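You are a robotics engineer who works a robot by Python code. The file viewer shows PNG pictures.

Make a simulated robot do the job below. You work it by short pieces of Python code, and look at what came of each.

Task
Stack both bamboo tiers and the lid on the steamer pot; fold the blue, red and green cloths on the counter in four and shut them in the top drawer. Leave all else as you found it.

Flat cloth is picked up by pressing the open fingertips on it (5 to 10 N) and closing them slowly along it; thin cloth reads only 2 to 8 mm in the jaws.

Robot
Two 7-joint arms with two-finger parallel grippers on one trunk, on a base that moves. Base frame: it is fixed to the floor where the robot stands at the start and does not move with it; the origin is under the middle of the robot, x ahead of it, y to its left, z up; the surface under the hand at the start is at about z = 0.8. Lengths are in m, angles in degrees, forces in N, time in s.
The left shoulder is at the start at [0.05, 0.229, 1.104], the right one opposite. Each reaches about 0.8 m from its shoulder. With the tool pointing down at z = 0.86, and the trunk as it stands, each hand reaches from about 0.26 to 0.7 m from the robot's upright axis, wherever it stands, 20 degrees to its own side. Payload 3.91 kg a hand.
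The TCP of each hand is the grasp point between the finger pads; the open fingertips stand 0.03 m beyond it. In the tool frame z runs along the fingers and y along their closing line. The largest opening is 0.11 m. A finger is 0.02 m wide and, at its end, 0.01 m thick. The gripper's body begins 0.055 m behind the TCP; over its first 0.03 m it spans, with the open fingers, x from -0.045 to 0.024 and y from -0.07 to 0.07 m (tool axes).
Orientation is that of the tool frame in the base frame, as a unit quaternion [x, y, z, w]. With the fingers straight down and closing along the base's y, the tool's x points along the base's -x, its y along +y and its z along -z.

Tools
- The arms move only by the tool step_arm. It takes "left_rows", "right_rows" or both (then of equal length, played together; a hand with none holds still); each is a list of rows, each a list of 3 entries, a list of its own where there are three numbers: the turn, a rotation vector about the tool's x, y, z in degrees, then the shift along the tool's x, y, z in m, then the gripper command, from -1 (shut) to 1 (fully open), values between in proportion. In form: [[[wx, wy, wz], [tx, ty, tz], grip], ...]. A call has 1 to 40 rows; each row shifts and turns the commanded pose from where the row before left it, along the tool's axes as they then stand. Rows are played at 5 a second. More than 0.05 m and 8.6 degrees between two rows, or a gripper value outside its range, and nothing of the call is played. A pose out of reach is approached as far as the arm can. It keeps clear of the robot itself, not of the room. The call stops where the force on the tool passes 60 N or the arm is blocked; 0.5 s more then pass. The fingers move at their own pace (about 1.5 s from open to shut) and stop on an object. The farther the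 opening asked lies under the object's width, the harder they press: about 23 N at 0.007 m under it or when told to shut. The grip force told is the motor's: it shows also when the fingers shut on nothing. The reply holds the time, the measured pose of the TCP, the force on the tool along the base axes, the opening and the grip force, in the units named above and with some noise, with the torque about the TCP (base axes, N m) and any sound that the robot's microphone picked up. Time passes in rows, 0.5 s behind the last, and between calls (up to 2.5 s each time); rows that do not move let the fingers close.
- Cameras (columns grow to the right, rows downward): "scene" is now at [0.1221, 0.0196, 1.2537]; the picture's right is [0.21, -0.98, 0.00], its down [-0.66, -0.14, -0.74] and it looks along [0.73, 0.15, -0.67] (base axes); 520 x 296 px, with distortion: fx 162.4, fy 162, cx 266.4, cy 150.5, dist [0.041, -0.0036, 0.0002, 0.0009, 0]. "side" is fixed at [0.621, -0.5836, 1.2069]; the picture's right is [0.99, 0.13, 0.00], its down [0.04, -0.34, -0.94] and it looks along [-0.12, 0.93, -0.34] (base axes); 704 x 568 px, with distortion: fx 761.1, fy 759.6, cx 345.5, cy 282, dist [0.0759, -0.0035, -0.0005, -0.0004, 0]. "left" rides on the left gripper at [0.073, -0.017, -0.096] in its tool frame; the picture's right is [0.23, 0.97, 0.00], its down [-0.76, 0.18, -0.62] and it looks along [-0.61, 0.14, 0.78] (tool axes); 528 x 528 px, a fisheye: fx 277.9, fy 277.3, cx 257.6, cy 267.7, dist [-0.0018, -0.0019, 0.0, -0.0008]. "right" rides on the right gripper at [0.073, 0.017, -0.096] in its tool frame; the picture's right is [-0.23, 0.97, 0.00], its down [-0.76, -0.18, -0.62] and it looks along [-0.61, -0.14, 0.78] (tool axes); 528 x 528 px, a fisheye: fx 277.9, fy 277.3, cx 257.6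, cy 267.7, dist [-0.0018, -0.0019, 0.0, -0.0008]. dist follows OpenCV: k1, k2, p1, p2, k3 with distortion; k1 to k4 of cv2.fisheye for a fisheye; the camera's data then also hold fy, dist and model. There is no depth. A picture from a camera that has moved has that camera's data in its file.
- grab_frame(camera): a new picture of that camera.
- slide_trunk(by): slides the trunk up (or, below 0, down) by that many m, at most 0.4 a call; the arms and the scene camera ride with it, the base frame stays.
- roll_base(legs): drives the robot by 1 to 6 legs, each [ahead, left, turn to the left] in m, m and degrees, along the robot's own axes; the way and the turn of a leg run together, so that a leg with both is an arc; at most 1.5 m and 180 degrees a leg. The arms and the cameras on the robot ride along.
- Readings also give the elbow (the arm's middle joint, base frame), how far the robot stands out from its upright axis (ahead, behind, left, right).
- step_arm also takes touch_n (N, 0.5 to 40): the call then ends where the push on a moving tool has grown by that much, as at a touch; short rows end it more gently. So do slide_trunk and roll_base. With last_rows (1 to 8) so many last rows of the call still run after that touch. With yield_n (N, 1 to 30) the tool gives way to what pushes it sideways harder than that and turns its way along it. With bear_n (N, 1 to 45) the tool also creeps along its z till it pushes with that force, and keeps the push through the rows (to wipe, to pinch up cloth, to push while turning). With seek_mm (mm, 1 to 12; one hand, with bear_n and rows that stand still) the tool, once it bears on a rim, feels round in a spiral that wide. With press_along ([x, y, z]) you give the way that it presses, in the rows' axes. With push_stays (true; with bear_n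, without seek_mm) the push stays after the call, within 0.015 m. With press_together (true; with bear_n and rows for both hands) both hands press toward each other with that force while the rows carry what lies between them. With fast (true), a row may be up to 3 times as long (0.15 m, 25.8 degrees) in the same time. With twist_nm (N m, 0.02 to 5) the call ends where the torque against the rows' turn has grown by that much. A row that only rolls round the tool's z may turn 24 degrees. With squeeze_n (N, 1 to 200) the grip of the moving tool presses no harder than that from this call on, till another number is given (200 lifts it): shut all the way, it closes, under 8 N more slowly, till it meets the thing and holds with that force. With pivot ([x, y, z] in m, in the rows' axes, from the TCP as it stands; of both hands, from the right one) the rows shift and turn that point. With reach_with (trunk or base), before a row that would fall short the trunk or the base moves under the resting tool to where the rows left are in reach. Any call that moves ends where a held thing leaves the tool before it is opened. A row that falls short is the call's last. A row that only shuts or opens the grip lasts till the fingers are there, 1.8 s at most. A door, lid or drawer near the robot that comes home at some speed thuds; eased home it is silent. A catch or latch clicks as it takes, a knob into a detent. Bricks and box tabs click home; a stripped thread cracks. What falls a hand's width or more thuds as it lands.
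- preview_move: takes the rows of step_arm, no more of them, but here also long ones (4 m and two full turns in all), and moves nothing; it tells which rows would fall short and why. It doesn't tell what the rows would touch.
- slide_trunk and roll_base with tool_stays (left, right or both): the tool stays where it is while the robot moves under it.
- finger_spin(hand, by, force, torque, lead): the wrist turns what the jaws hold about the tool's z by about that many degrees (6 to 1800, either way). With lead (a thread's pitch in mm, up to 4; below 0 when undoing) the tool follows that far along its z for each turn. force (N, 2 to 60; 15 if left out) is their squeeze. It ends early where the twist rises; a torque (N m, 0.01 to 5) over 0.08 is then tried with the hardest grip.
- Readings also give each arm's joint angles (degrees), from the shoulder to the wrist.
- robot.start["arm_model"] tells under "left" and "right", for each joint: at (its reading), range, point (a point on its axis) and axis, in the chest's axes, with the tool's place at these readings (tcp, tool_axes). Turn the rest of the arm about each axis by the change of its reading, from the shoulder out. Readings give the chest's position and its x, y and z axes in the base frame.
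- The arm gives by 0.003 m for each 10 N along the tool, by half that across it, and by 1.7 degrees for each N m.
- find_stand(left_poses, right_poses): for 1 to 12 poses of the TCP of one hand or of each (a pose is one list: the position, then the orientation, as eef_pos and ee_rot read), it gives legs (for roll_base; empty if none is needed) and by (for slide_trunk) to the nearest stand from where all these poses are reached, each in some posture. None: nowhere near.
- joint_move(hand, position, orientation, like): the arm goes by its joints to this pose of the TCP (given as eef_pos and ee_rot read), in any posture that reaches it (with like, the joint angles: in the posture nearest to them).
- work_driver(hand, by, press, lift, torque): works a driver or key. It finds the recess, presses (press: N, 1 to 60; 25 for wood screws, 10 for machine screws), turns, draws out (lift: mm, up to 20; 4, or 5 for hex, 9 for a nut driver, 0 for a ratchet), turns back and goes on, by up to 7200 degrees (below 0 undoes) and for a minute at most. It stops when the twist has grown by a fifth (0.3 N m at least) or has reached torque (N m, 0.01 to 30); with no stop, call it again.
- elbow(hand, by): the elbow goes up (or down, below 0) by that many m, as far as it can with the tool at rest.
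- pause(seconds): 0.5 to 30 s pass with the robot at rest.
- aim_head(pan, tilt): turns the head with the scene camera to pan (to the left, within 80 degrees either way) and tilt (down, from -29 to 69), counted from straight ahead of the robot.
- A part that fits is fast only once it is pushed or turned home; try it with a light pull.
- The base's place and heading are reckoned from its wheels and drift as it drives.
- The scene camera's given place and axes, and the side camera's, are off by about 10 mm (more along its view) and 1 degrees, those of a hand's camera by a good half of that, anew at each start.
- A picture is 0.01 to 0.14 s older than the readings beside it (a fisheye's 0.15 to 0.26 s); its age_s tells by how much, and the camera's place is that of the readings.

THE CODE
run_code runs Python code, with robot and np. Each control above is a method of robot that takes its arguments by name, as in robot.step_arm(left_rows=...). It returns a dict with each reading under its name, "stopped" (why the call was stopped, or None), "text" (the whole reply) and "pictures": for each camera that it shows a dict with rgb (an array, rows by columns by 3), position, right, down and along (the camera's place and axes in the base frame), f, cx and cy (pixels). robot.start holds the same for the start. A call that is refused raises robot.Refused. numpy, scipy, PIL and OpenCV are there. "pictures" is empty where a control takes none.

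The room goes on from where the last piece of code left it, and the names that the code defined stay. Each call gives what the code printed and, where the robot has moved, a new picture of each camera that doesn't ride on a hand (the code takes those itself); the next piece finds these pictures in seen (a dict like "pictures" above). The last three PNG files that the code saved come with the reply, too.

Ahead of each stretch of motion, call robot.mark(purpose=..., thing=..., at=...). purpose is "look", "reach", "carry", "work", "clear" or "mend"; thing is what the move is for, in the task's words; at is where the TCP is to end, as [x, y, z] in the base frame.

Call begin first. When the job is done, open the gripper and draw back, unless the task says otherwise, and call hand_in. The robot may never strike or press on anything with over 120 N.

Request:
begin()

```text
The code runs in /workdir/runs/start0.
clock: 0.0
left_eef_pos: [0.4587, 0.2743, 0.9596]
left_ee_rot: [-0.002, 1.0, -0.001, 0.001]
left_ft_force: [0.0, 0.0, 0.0]
left_torque: [0.0, 0.0, 0.0]
left_finger_gap: 0.1099
left_gripper_force: 0.1
left_joint angles: [91.0, 56.3, -83.1, 102.4, 92.2, -97.3, 46.5]
left_elbow: [0.2388, 0.4762, 1.11]
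right_eef_pos: [0.4058, -0.0974, 1.0081]
right_ee_rot: [0.003, 1.0, -0.003, -0.003]
right_ft_force: [0.0, 0.0, 0.0]
right_torque: [0.0, 0.0, 0.0]
right_finger_gap: 0.1099
right_gripper_force: 0.0
right_joint angles: [99.5, 32.6, -83.8, 107.7, -78.6, 98.7, -103.3]
right_elbow: [0.3179, -0.3789, 1.1509]
trunk travel left (down, up): [-0.324, 0.179]
robot x, y, heading: [0.0028, -0.0021, -0.0]
stands out: [0.51, 0.3, 0.54, 0.44]
chest position: [-0.0001, -0.0002, 1.1043]
chest axes: [[1.0, 0.0, 0.0], [0.0, 1.0, 0.0], [0.0, 0.0, 1.0]]
head pan, tilt: [11.9, 42.0]
at 0 s; pictures: scene, side
```

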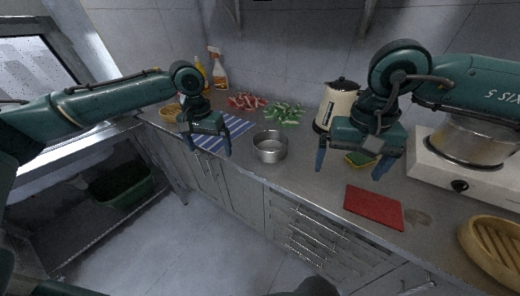

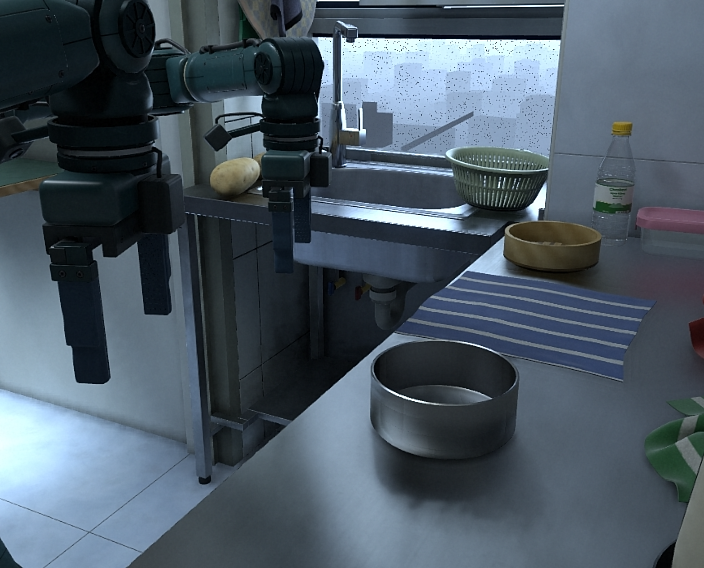

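```python
import numpy as np, cv2
from PIL import Image
print(robot.start.keys())
for k,v in robot.start.items():
    if k not in ('pictures','text'): print(k, v)
for k,p in robot.start['pictures'].items():
    print(k, {a:(b if a!='rgb' else b.shape) for a,b in p.items()})
def save(rgb,name,s=1):
    im=Image.fromarray(np.asarray(rgb).astype(np.uint8))
    if s!=1: im=im.resize((int(im.width*s),int(im.height*s)),Image.LANCZOS)
    im.save(name)
save(robot.start['pictures']['scene']['rgb'],'scene0.png',3)
l=robot.grab_frame(camera='left'); r=robot.grab_frame(camera='right')
print(l.keys(), l['text'])
save(l['pictures']['left']['rgb'],'l0.png',2); save(r['pictures']['right']['rgb'],'r0.png',2)
```

```text
dict_keys(['stopped', 'text', 'clock', 'left_eef_pos', 'left_ee_rot', 'left_ft_force', 'left_torque', 'left_finger_gap', 'left_gripper_force', 'left_joint angles', 'left_elbow', 'right_eef_pos', 'right_ee_rot', 'right_ft_force', 'right_torque', 'right_finger_gap', 'right_gripper_force', 'right_joint angles', 'right_elbow', 'trunk travel left (down, up)', 'robot x, y, heading', 'stands out', 'chest position', 'chest axes', 'head pan, tilt', 'pictures', 'arm_model'])
stopped None
clock 0.0
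left_eef_pos [0.4587, 0.2743, 0.9596]
left_ee_rot [-0.002, 1.0, -0.001, 0.001]
left_ft_force [0.0, 0.0, 0.0]
left_torque [0.0, 0.0, 0.0]
left_finger_gap 0.1099
left_gripper_force 0.1
left_joint angles [91.0, 56.3, -83.1, 102.4, 92.2, -97.3, 46.5]
left_elbow [0.2388, 0.4762, 1.11]
right_eef_pos [0.4058, -0.0974, 1.0081]
right_ee_rot [0.003, 1.0, -0.003, -0.003]
right_ft_force [0.0, 0.0, 0.0]
right_torque [0.0, 0.0, 0.0]
right_finger_gap 0.1099
right_gripper_force 0.0
right_joint angles [99.5, 32.6, -83.8, 107.7, -78.6, 98.7, -103.3]
right_elbow [0.3179, -0.3789, 1.1509]
trunk travel left (down, up) [-0.324, 0.179]
robot x, y, heading [0.0028, -0.0021, -0.0]
stands out [0.51, 0.3, 0.54, 0.44]
chest position [-0.0001, -0.0002, 1.1043]
chest axes [[1.0, 0.0, 0.0], [0.0, 1.0, 0.0], [0.0, 0.0, 1.0]]
head pan, tilt [11.9, 42.0]
arm_model {'left': {'at': [91.01, 56.27, -83.14, 102.39, 92.23, -97.29, 46.47], 'range': [[-66.0, 170.0], [-23.0, 147.0], [-147.0, 147.0], [2.0, 144.0], [-164.0, 164.0], [-115.0, 115.0], [-172.0, 172.0]], 'point': [[0.05, 0.1646, 0.0], [0.05, 0.229, 0.0], [0.1016, 0.3063, 0.0009], [0.2386, 0.4758, 0.0057], [0.3187, 0.4209, 0.0189], [0.4585, 0.2746, 0.0451], [0.4586, 0.2745, -0.0099]], 'axis': [[0.0, -1.0, 0.0], [-0.0177, 0.0, 0.9998], [-0.5551, -0.8317, -0.0098], [0.1169, -0.0663, -0.9909], [-0.6852, 0.7168, -0.1288], [-0.7229, -0.691, 0.0002], [-0.0013, 0.0016, 1.0]], 'slides': [False, False, False, False, False, False, False], 'tcp': [0.4588, 0.2743, -0.1449], 'tool_axes': [[-1.0, -0.0032, -0.0013], [-0.0032, 1.0, -0.0016], [0.0013, -0.0016, -1.0]]}, 'right': {'at': [99.53, 32.61, -83.84, 107.74, -78.61, 98.67, -103.35], 'range': [[-66.0, 170.0], [-23.0, 147.0], [-147.0, 147.0], [2.0, 144.0], [-164.0, 164.0], [-115.0, 115.0], [-172.0, 172.0]], 'point':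 [[0.05, -0.1646, 0.0], [0.05, -0.229, 0.0], [0.1273, -0.2791, 0.013], [0.3177, -0.3793, 0.0471], [0.3591, -0.2922, 0.0647], [0.4067, -0.0959, 0.0938], [0.4064, -0.0963, 0.0388]], 'axis': [[0.0, -1.0, 0.0], [0.1655, 0.0, -0.9862], [0.8307, -0.539, 0.1394], [-0.2216, -0.0904, 0.9709], [0.2333, 0.9619, 0.1428], [-0.9719, 0.2352, 0.0035], [-0.0053, -0.007, -1.0]], 'slides': [False, False, False, False, False, False, False], 'tcp': [0.4057, -0.0973, -0.0962], 'tool_axes': [[-1.0, 0.0045, 0.0053], [0.0044, 1.0, -0.007], [-0.0053, -0.007, -1.0]]}}
scene {'position': array([0.1221, 0.0196, 1.2537]), 'right': array([ 0.2059, -0.9786,  0.    ]), 'down': array([-0.6552, -0.1379, -0.7428]), 'along': array([ 0.7269,  0.153 , -0.6695]), 'f': 162.4, 'cx': 266.4, 'cy': 150.5, 'fy': 162.0, 'dist': array([ 0.041 , -0.0036,  0.0002,  0.0009,  0.    ]), 'model': 'radial', 'age_s': 0.032, 'rgb': (296, 520, 3)}
right {'position': array([ 0.3345, -0.0789,  1.1041]), 'right': array([ 0.2329,  0.9725, -0.0082]), 'down': array([ 0.7642, -0.1778,  0.6199]), 'along': array([ 0.6014, -0.1507, -0.7846]), 'f': 277.9, 'cx': 257.6, 'cy': 267.7, 'fy': 277.3, 'dist': array([-0.0018, -0.0019,  0.    , -0.0008]), 'model': 'fisheye', 'age_s': 0.156, 'rgb': (528, 528, 3)}
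left {'position': array([0.3866, 0.2574, 1.0552]), 'right': array([-0.2288,  0.9735, -0.0014]), 'down': array([0.7609, 0.1798, 0.6234]), 'along': array([ 0.6071,  0.1415, -0.7819]), 'f': 277.9, 'cx': 257.6, 'cy': 267.7, 'fy': 277.3, 'dist': array([-0.0018, -0.0019,  0.    , -0.0008]), 'model': 'fisheye', 'age_s': 0.186, 'rgb': (528, 528, 3)}
side {'position': array([ 0.621 , -0.5836,  1.2069]), 'right': array([0.992 , 0.1264, 0.    ]), 'down': array([ 0.0431, -0.3386, -0.9399]), 'along': array([-0.1188,  0.9324, -0.3413]), 'f': 761.1, 'cx': 345.5, 'cy': 282.0, 'fy': 759.6, 'dist': array([ 0.0759, -0.0035, -0.0005, -0.0004,  0.    ]), 'model': 'radial', 'age_s': 0.018, 'rgb': (568, 704, 3)}
dict_keys(['stopped', 'text', 'taken', 'pictures']) taken
at 0 s; pictures: scene0.png, l0.png, r0.png
```

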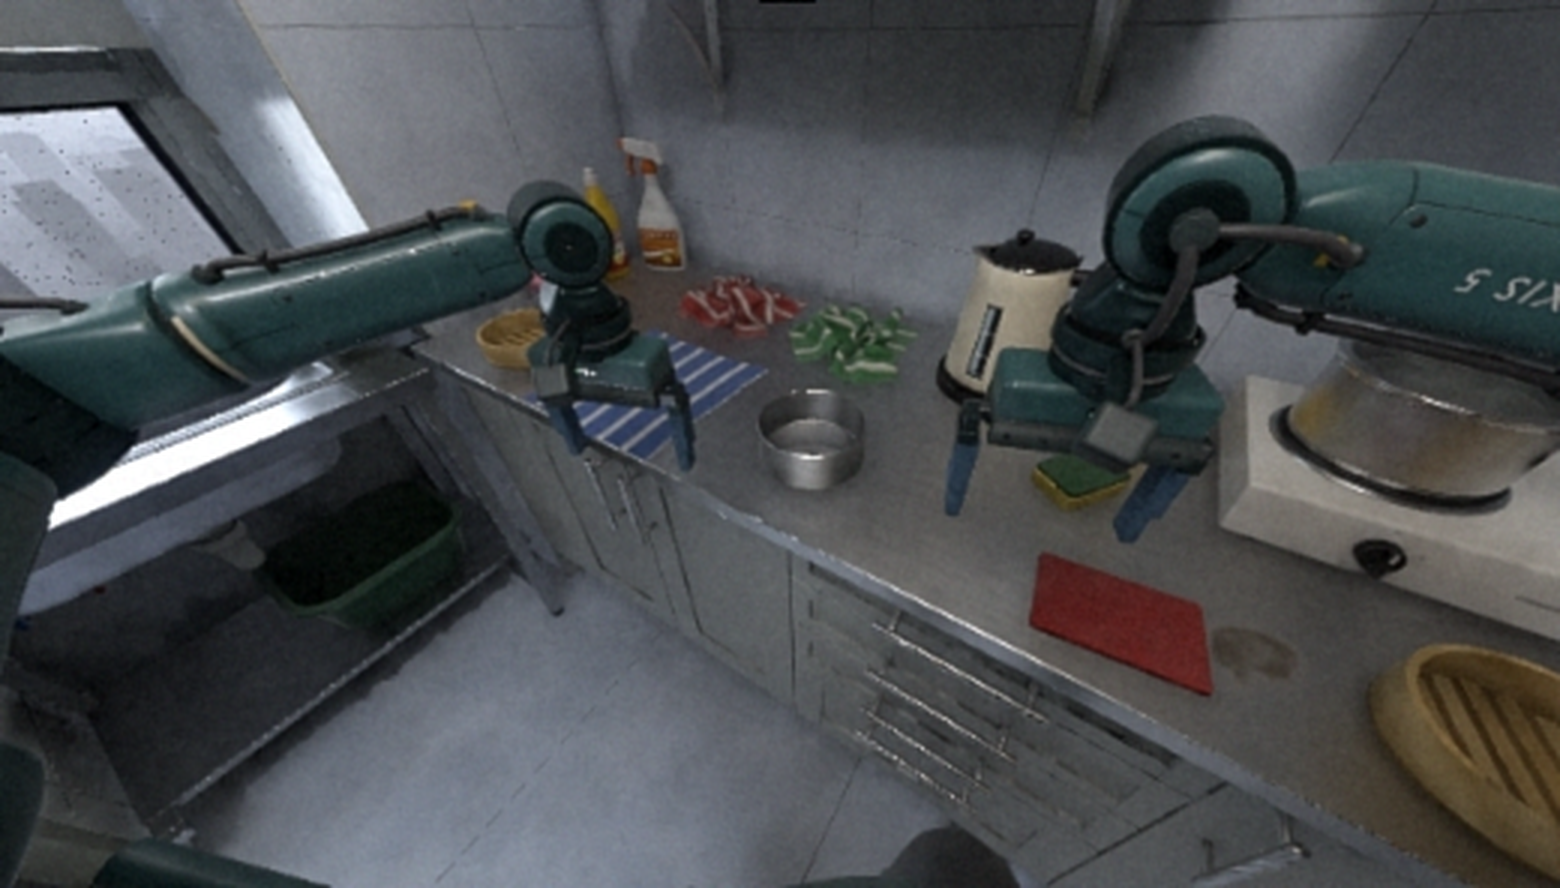

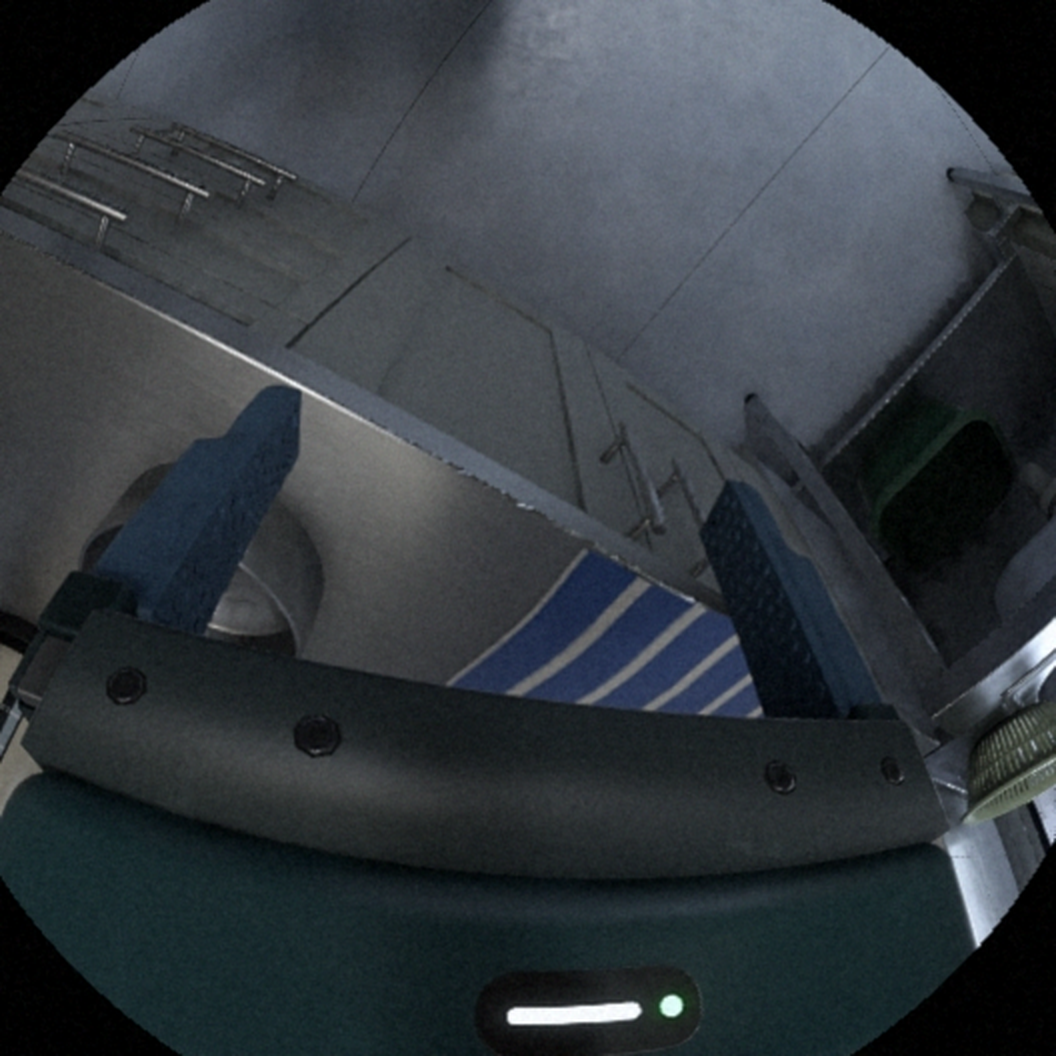

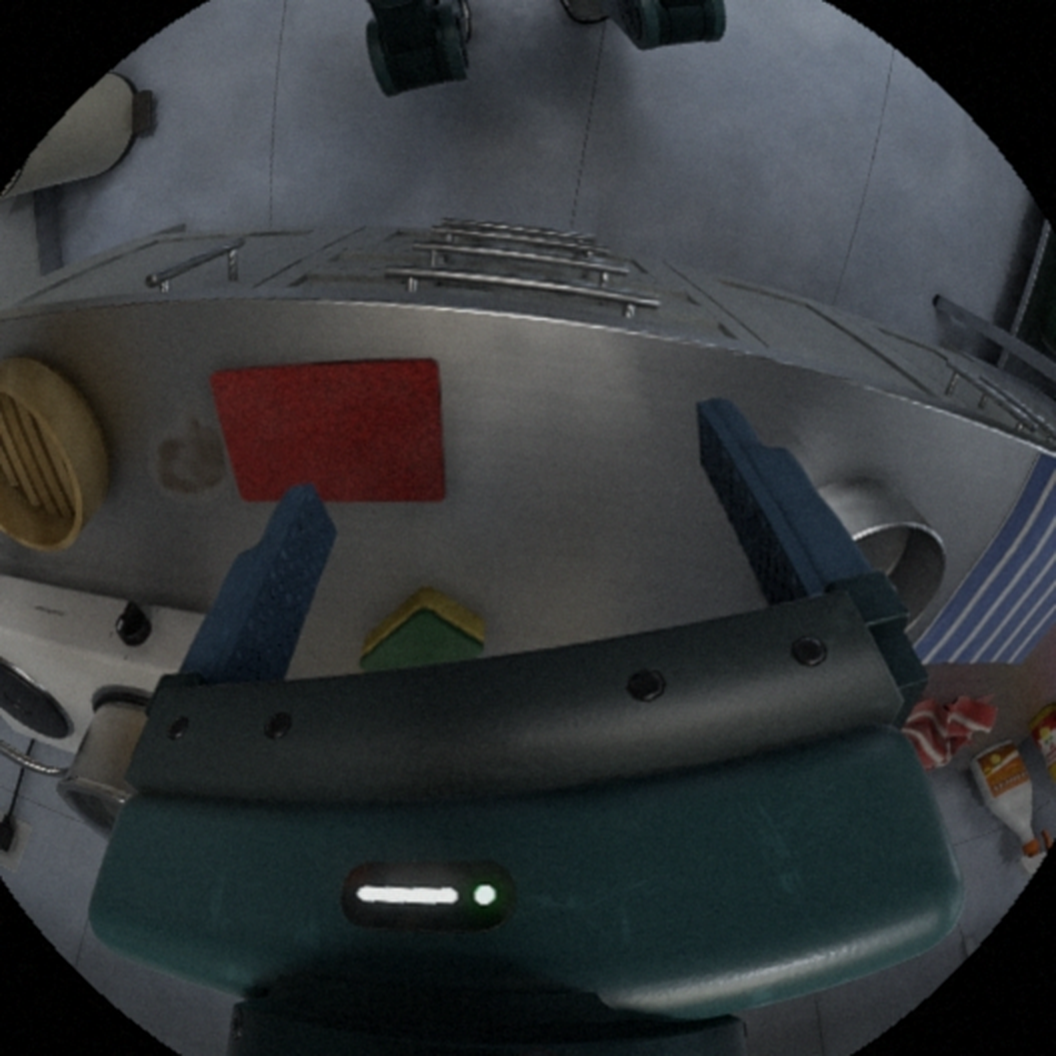

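```python
from scipy.spatial.transform import Rotation as Rot
def ray(p,u,v):
    K=np.array([[p['f'],0,p['cx']],[0,p.get('fy',p['f']),p['cy']],[0,0,1.]])
    pts=np.array([[[u,v]]],float)
    if p.get('model')=='fisheye':
        xd=(u-p['cx'])/p['f']; yd=(v-p['cy'])/p['fy']; td=np.hypot(xd,yd); t=td; k=p['dist']
        for _ in range(20):
            t=td/(1+k[0]*t**2+k[1]*t**4+k[2]*t**6+k[3]*t**8)
        s=np.sin(t)/max(td,1e-9); c=np.array([xd*s,yd*s,np.cos(t)])
    else:
        x,y=cv2.undistortPointsIter(pts,K,np.array(p['dist'],float),None,None,(cv2.TERM_CRITERIA_COUNT|cv2.TERM_CRITERIA_EPS,100,1e-9))[0,0]; c=np.array([x,y,1.])
    d=c[0]*np.array(p['right'])+c[1]*np.array(p['down'])+c[2]*np.array(p['along'])
    return d/np.linalg.norm(d)
def hit(p,u,v,z=0.8):
    d=ray(p,u,v); o=np.array(p['position']); return o+d*(z-o[2])/d[2]
def proj(p,X):
    X=np.atleast_2d(np.array(X,float))-np.array(p['position'])
    c=np.stack([X@np.array(p['right']),X@np.array(p['down']),X@np.array(p['along'])],1)
    k=p['dist']
    if p.get('model')=='fisheye':
        r=np.hypot(c[:,0],c[:,1]); t=np.arctan2(r,c[:,2]); td=t*(1+k[0]*t**2+k[1]*t**4+k[2]*t**6+k[3]*t**8)
        x=c[:,0]/np.maximum(r,1e-9)*td; y=c[:,1]/np.maximum(r,1e-9)*td
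    else:
        a=c[:,0]/c[:,2]; b=c[:,1]/c[:,2]; r2=a*a+b*b; s=1+k[0]*r2+k[1]*r2**2+k[4]*r2**3
        x=a*s+2*k[2]*a*b+k[3]*(r2+2*a*a); y=b*s+k[2]*(r2+2*b*b)+2*k[3]*a*b
        bad=(c[:,2]<=0.01)|(r2>6); x=np.where(bad,-99,x); y=np.where(bad,-99,y)
    return np.stack([p['f']*x+p['cx'],p['fy']*y+p['cy']],1)
def tri(obs):
    A=np.zeros((3,3)); b=np.zeros(3)
    for p,u,v in obs:
        d=ray(p,u,v); M=np.eye(3)-np.outer(d,d); A+=M; b+=M@np.array(p['position'])
    X=np.linalg.solve(A,b)
    return X,[np.round(proj(p,X)[0]-[u,v],1) for p,u,v in obs]
def grab(c,n=1):
    ps=[robot.grab_frame(camera=c)['pictures'][c] for _ in range(n)]
    p=dict(ps[-1]); p['rgb']=np.mean([q['rgb'].astype(float) for q in ps],0).round().astype(np.uint8); return p
def enh(rgb,g=0.75):
    return (255*(np.asarray(rgb)/255.)**g).astype(np.uint8)
def crop(p,name,x0,y0,x1,y1,s=4,g=0.8,pts=None,step=20):
    im=enh(p['rgb'],g)[y0:y1,x0:x1]
    im=cv2.resize(im,None,fx=s,fy=s,interpolation=cv2.INTER_CUBIC)
    for x in range((x0//step+1)*step,x1,step):
        X=int((x-x0+.5)*s); cv2.line(im,(X,0),(X,8),(255,255,0),1); cv2.putText(im,str(x),(X-12,20),0,0.4,(255,255,0),1)
    for y in range((y0//step+1)*step,y1,step):
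        Y=int((y-y0+.5)*s); cv2.line(im,(0,Y),(8,Y),(255,255,0),1); cv2.putText(im,str(y),(10,Y+4),0,0.4,(255,255,0),1)
    if pts is not None:
        for u,v in proj(p,pts): cv2.circle(im,(int((u-x0+.5)*s),int((v-y0+.5)*s)),2,(255,0,255),-1)
    Image.fromarray(im).save(name)
def ortho(p,name,xr,yr,z=0.8,res=0.001,g=0.8,grid=0.05,pts=None):
    # top view: up = +x, left = +y
    xs=np.arange(xr[1],xr[0],-res); ys=np.arange(yr[1],yr[0],-res)
    X,Y=np.meshgrid(xs,ys,indexing='ij'); P=np.stack([X.ravel(),Y.ravel(),np.full(X.size,z)],1)
    uv=proj(p,P).reshape(X.shape+(2,)).astype(np.float32)
    im=cv2.remap(enh(p['rgb'],g),uv[...,0],uv[...,1],cv2.INTER_CUBIC)
    raw=im.copy()
    if grid:
        ov=im.copy()
        for x in np.arange(np.ceil(xr[0]/grid)*grid,xr[1],grid):
            r=int(round((xr[1]-x)/res)); cv2.line(ov,(0,r),(im.shape[1],r),(255,255,0),1); cv2.putText(im,'%.2f'%x,(2,r-2),0,0.4,(255,255,0),1); cv2.putText(ov,'%.2f'%x,(2,r-2),0,0.4,(255,255,0),1)
        for y in np.arange(np.ceil(yr[0]/grid)*grid,yr[1],grid):
            c=int(round((yr[1]-y)/res)); cv2.line(ov,(c,0),(c,im.shape[0]),(255,255,0),1); cv2.putText(im,'%.2f'%y,(c+2,12),0,0.4,(255,255,0),1); cv2.putText(ov,'%.2f'%y,(c+2,12),0,0.4,(255,255,0),1)
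        im=cv2.addWeighted(im,0.78,ov,0.22,0)
    if pts is not None:
        for q in pts: cv2.circle(im,(int(round((yr[1]-q[1])/res)),int(round((xr[1]-q[0])/res))),2,(255,0,255),-1)
    if name: Image.fromarray(im).save(name)
    return raw
S0=grab('scene',6); D0=grab('side',6); L0=grab('left',4); R0=grab('right',4)
robot.mark(purpose='look',thing='steamer pot, bamboo tiers and lid',at=[0.4058,-0.0974,1.0081])
r=robot.aim_head(pan=-52,tilt=35); print(r['text'])
S1=grab('scene',6); save(enh(S1['rgb']),'s1.png',3)
ortho(S0,'o0.png',(0.1,1.1),(-0.6,1.0),res=0.00125,grid=0.1)
```

```text
clock: 1.7
left_eef_pos: [0.4587, 0.2743, 0.9595]
left_ee_rot: [-0.002, 1.0, -0.001, 0.001]
left_ft_force: [0.0, 0.0, 0.1]
left_torque: [0.0, -0.01, 0.0]
left_finger_gap: 0.1099
left_gripper_force: 0.1
left_joint angles: [91.0, 56.3, -83.1, 102.4, 92.2, -97.3, 46.5]
left_elbow: [0.2388, 0.4762, 1.11]
right_eef_pos: [0.4058, -0.0973, 1.0081]
right_ee_rot: [0.003, 1.0, -0.003, -0.003]
right_ft_force: [0.1, 0.0, -0.1]
right_torque: [0.0, 0.01, 0.0]
right_finger_gap: 0.1099
right_gripper_force: 0.0
right_joint angles: [99.5, 32.6, -83.8, 107.7, -78.6, 98.7, -103.4]
right_elbow: [0.3179, -0.3789, 1.1509]
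trunk travel left (down, up): [-0.324, 0.179]
robot x, y, heading: [0.0028, -0.0021, -0.0]
stands out: [0.51, 0.3, 0.54, 0.44]
chest position: [-0.0001, -0.0002, 1.1043]
chest axes: [[1.0, 0.0, 0.0], [0.0, 1.0, 0.0], [0.0, 0.0, 1.0]]
head pan, tilt: [-51.9, 35.0]
at 2 s; pictures: scene, side, s1.png, o0.png
```

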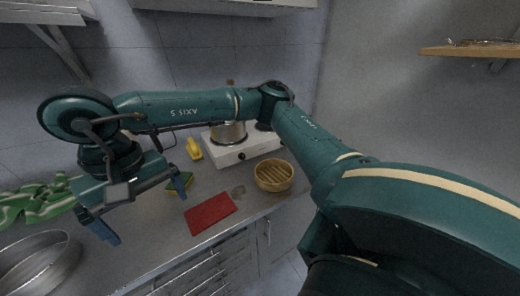

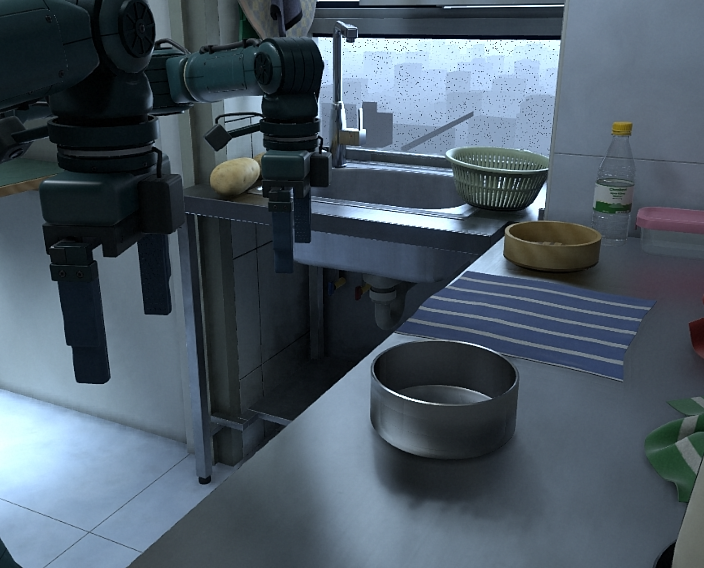

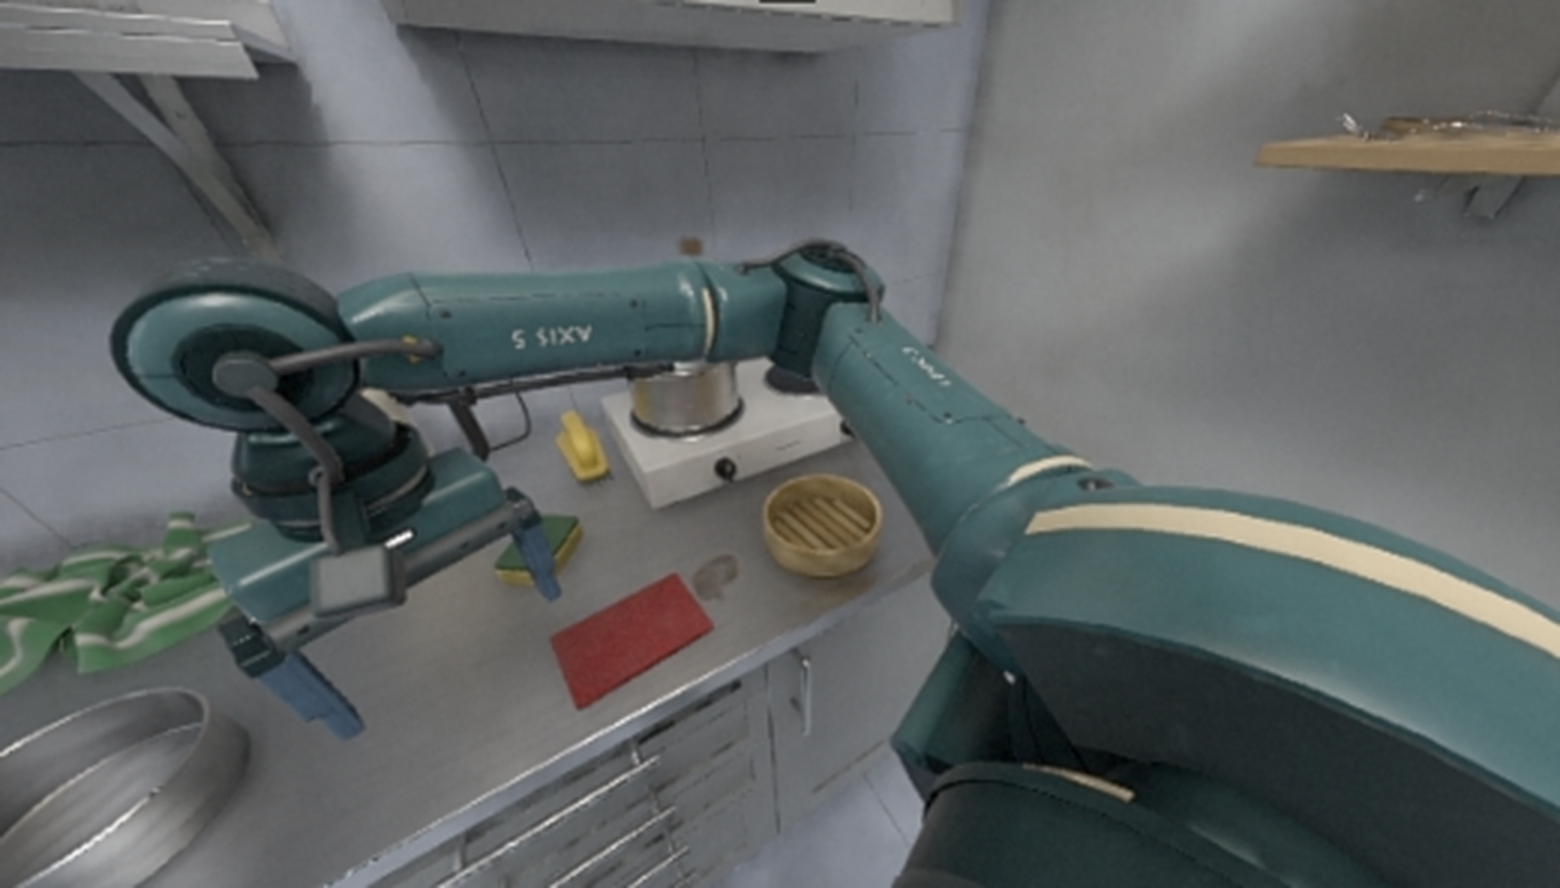

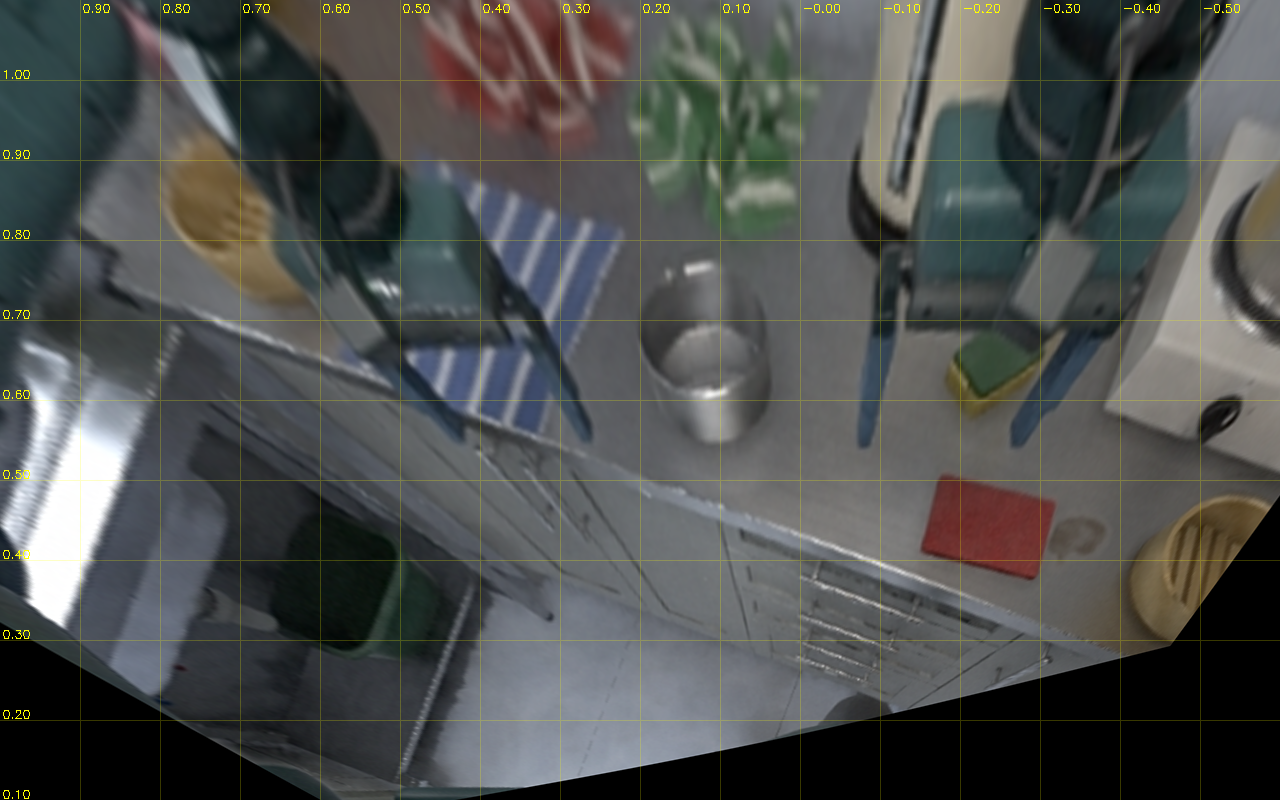

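```python
crop(D0,'a.png',340,100,704,520,s=3,step=40)
crop(R0,'b.png',0,150,200,480,s=4)
crop(S1,'c.png',170,60,330,210,s=7)
```

```text
at 2 s; pictures: a.png, b.png, c.png
```

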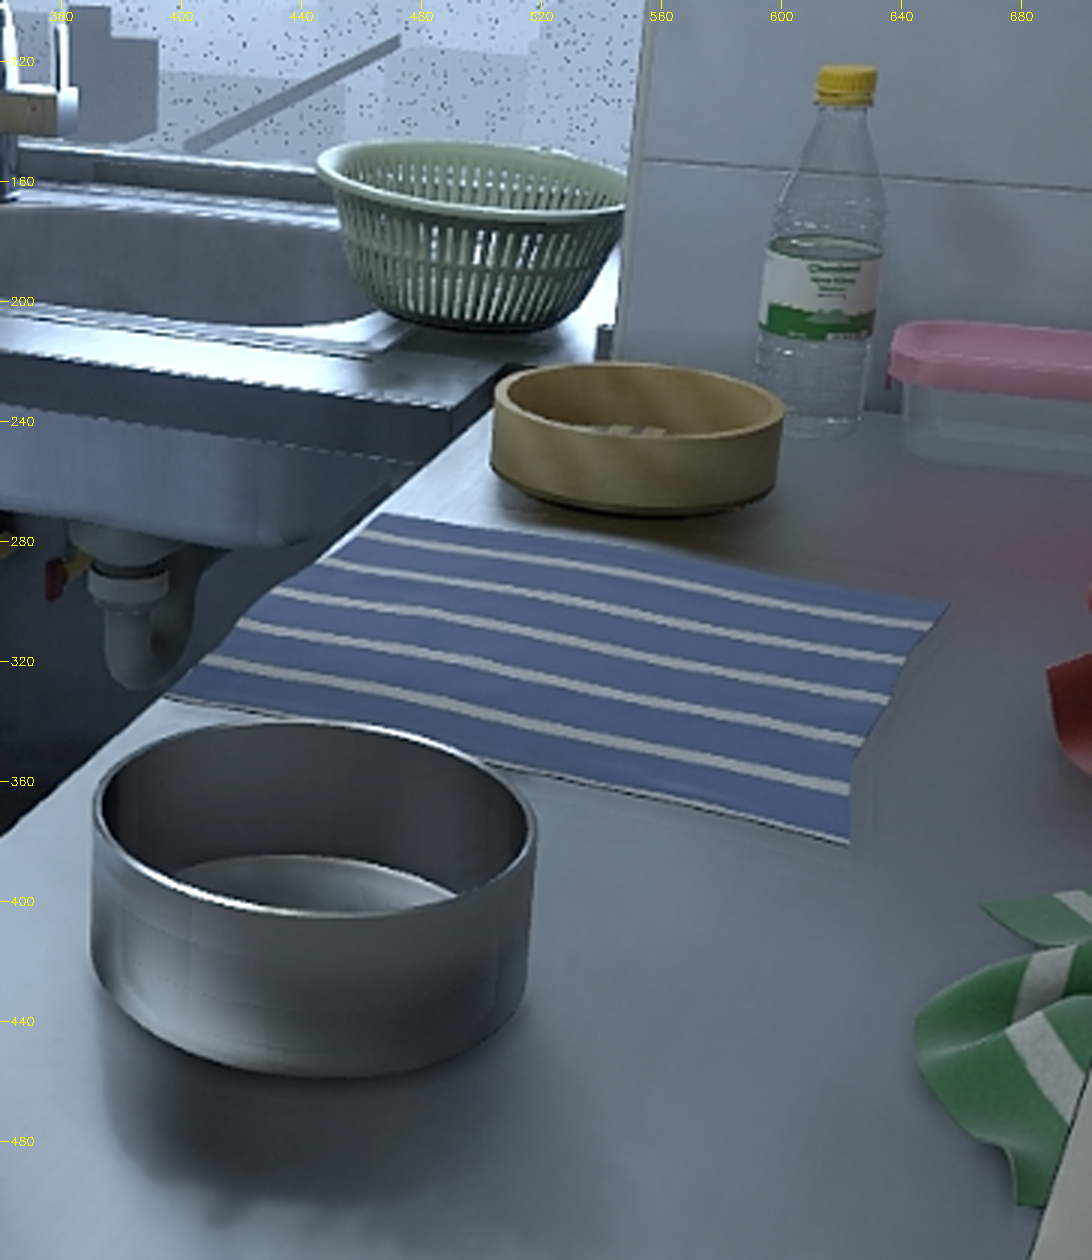

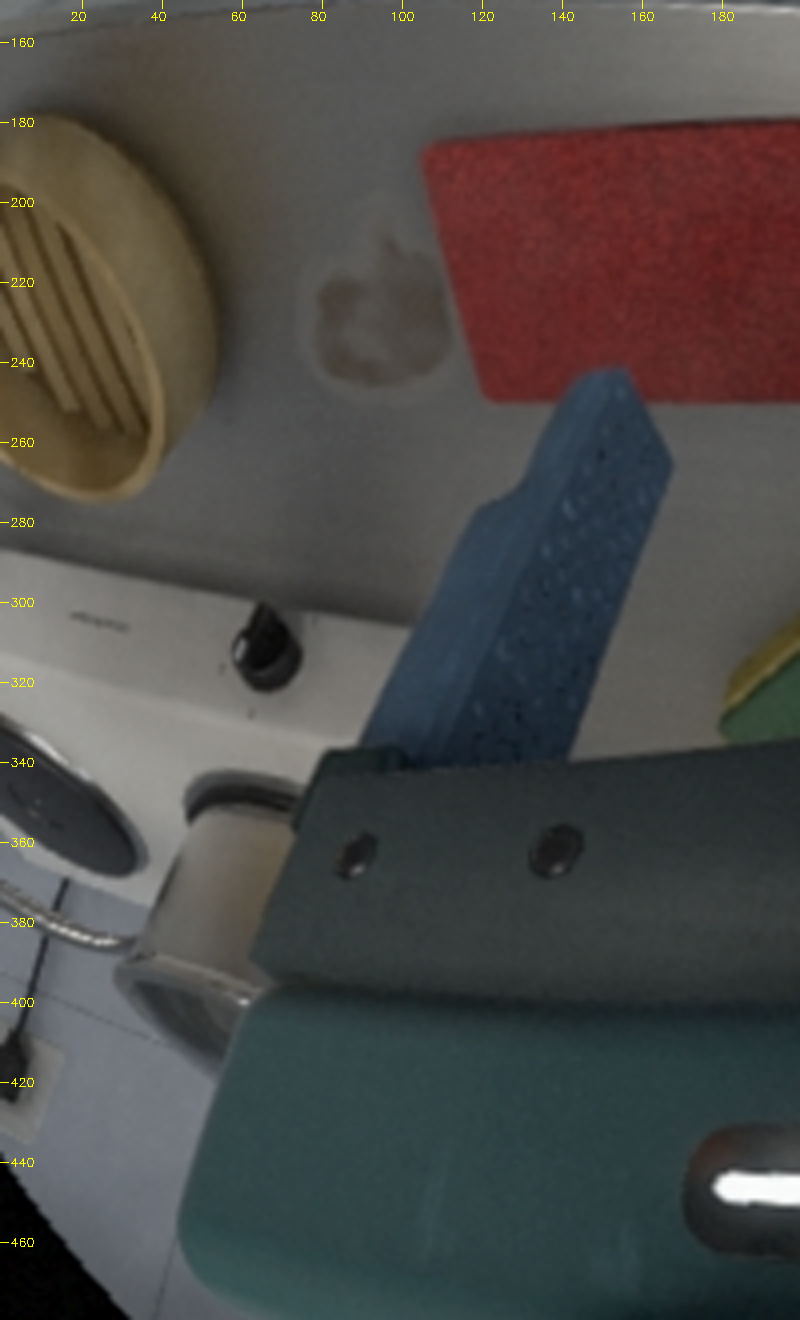

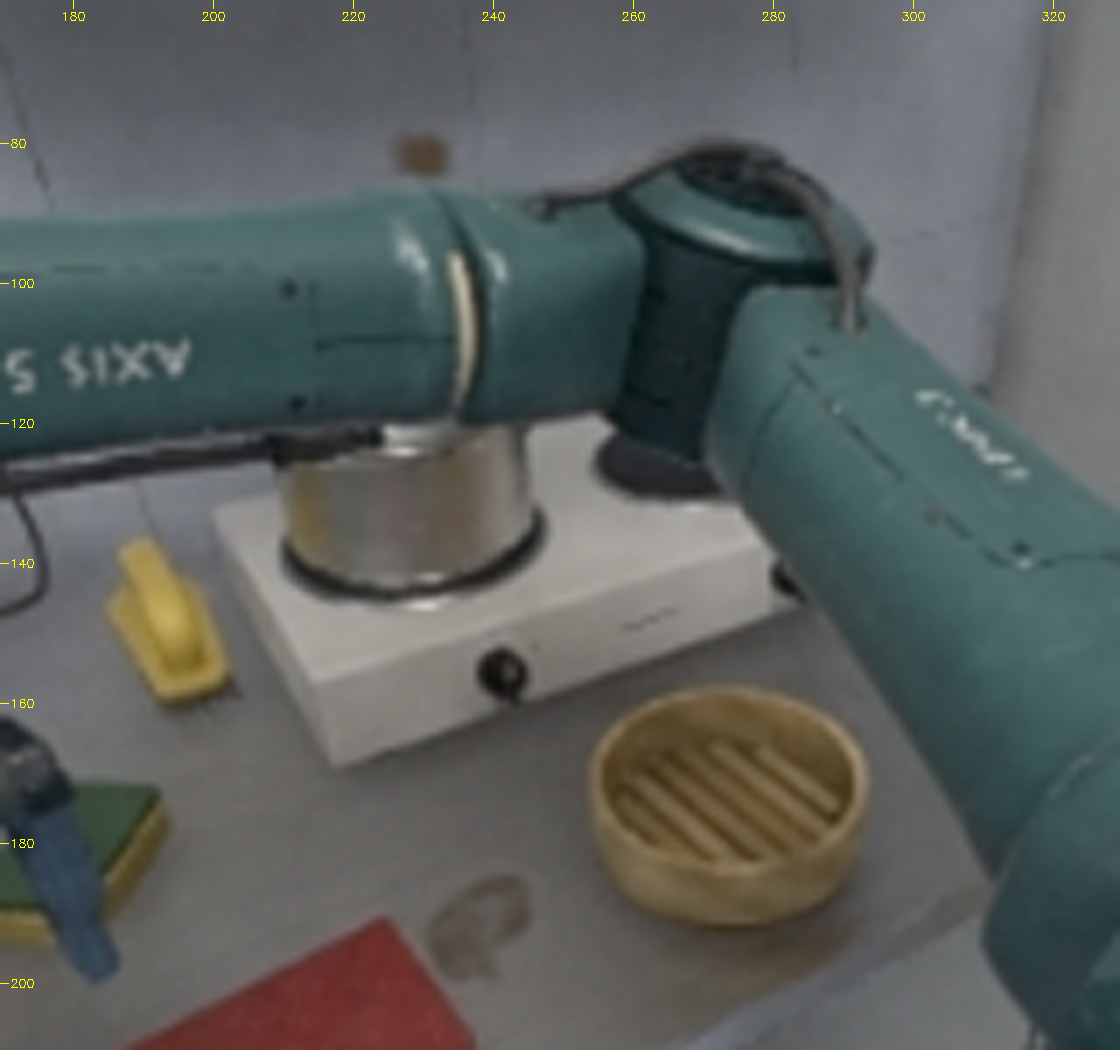

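```python
robot.mark(purpose='look',thing='steamer lid',at=[0.4587,0.2743,0.9596])
r=robot.aim_head(pan=50,tilt=18)
S2=grab('scene',6); save(enh(S2['rgb']),'s2.png',3)
crop(S1,'c.png',400,10,520,100,s=7)
```

```text
at 4 s; pictures: scene, side, s2.png, c.png
```

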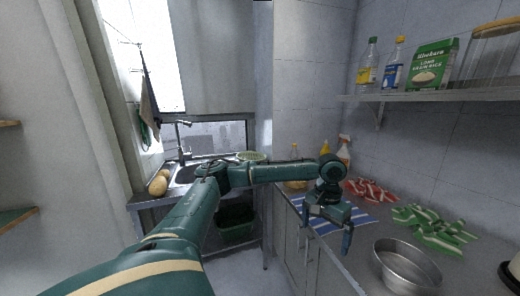

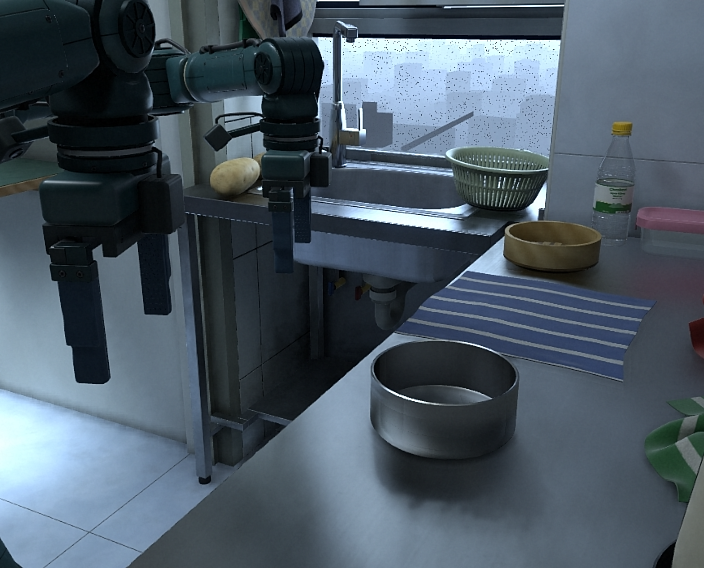

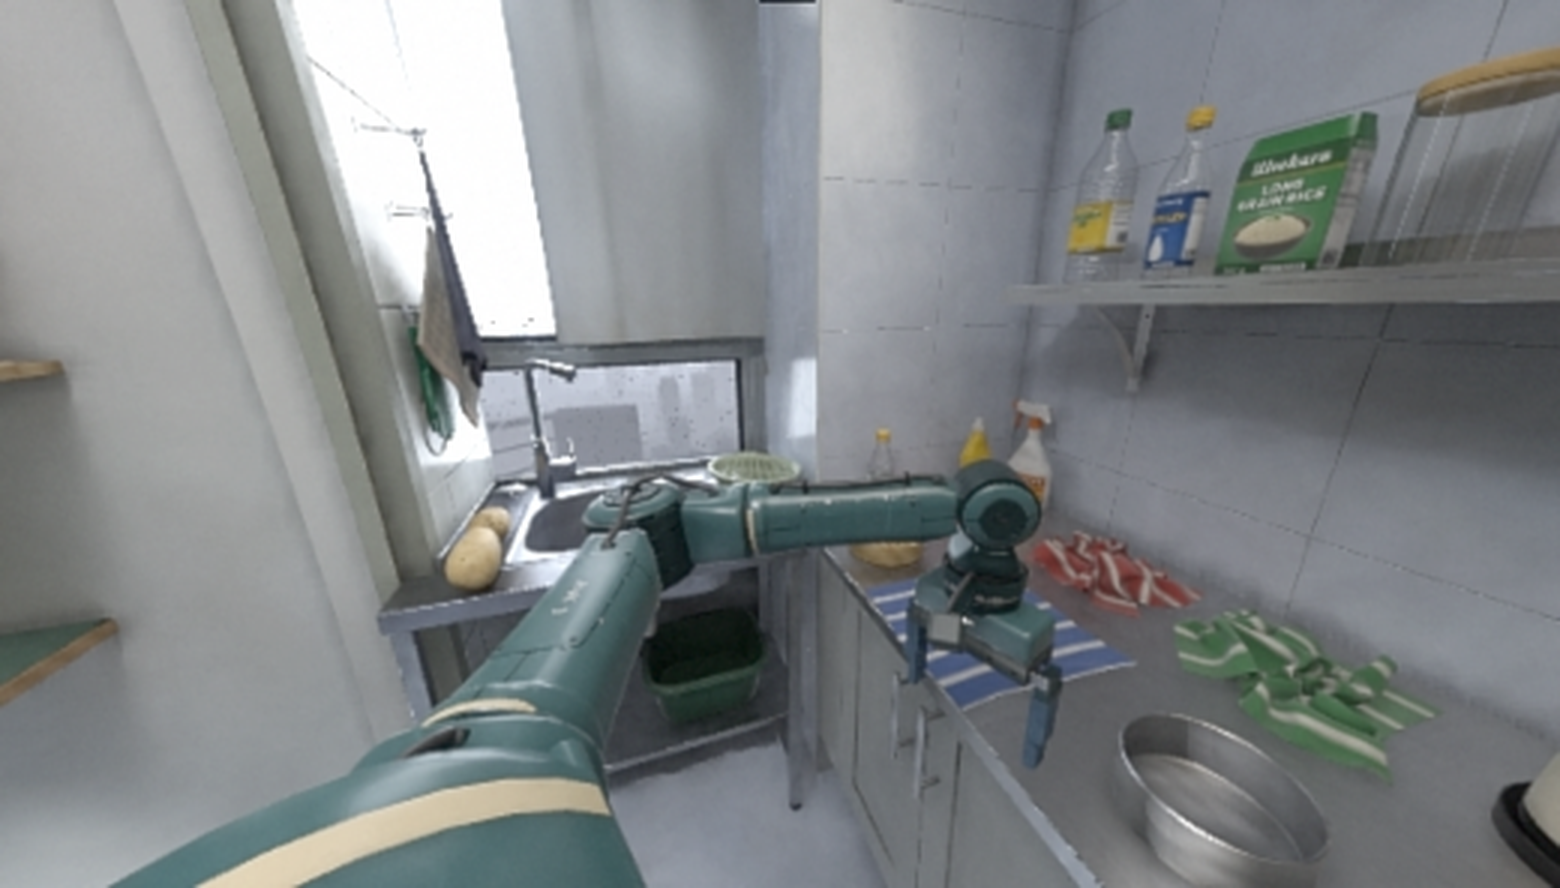

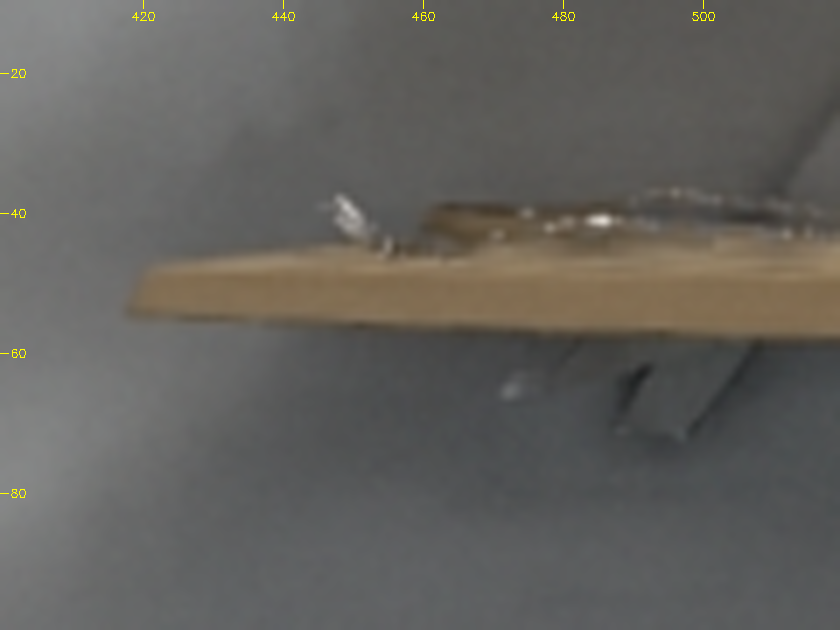

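```python
crop(S0,'a.png',130,70,330,200,s=6,step=10)
crop(S2,'b.png',260,130,520,296,s=5,step=10)
ortho(R0,'c.png',(0.15,0.85),(-0.7,0.5),res=0.001,grid=0.05)
```

```text
at 4 s; pictures: a.png, b.png, c.png
```

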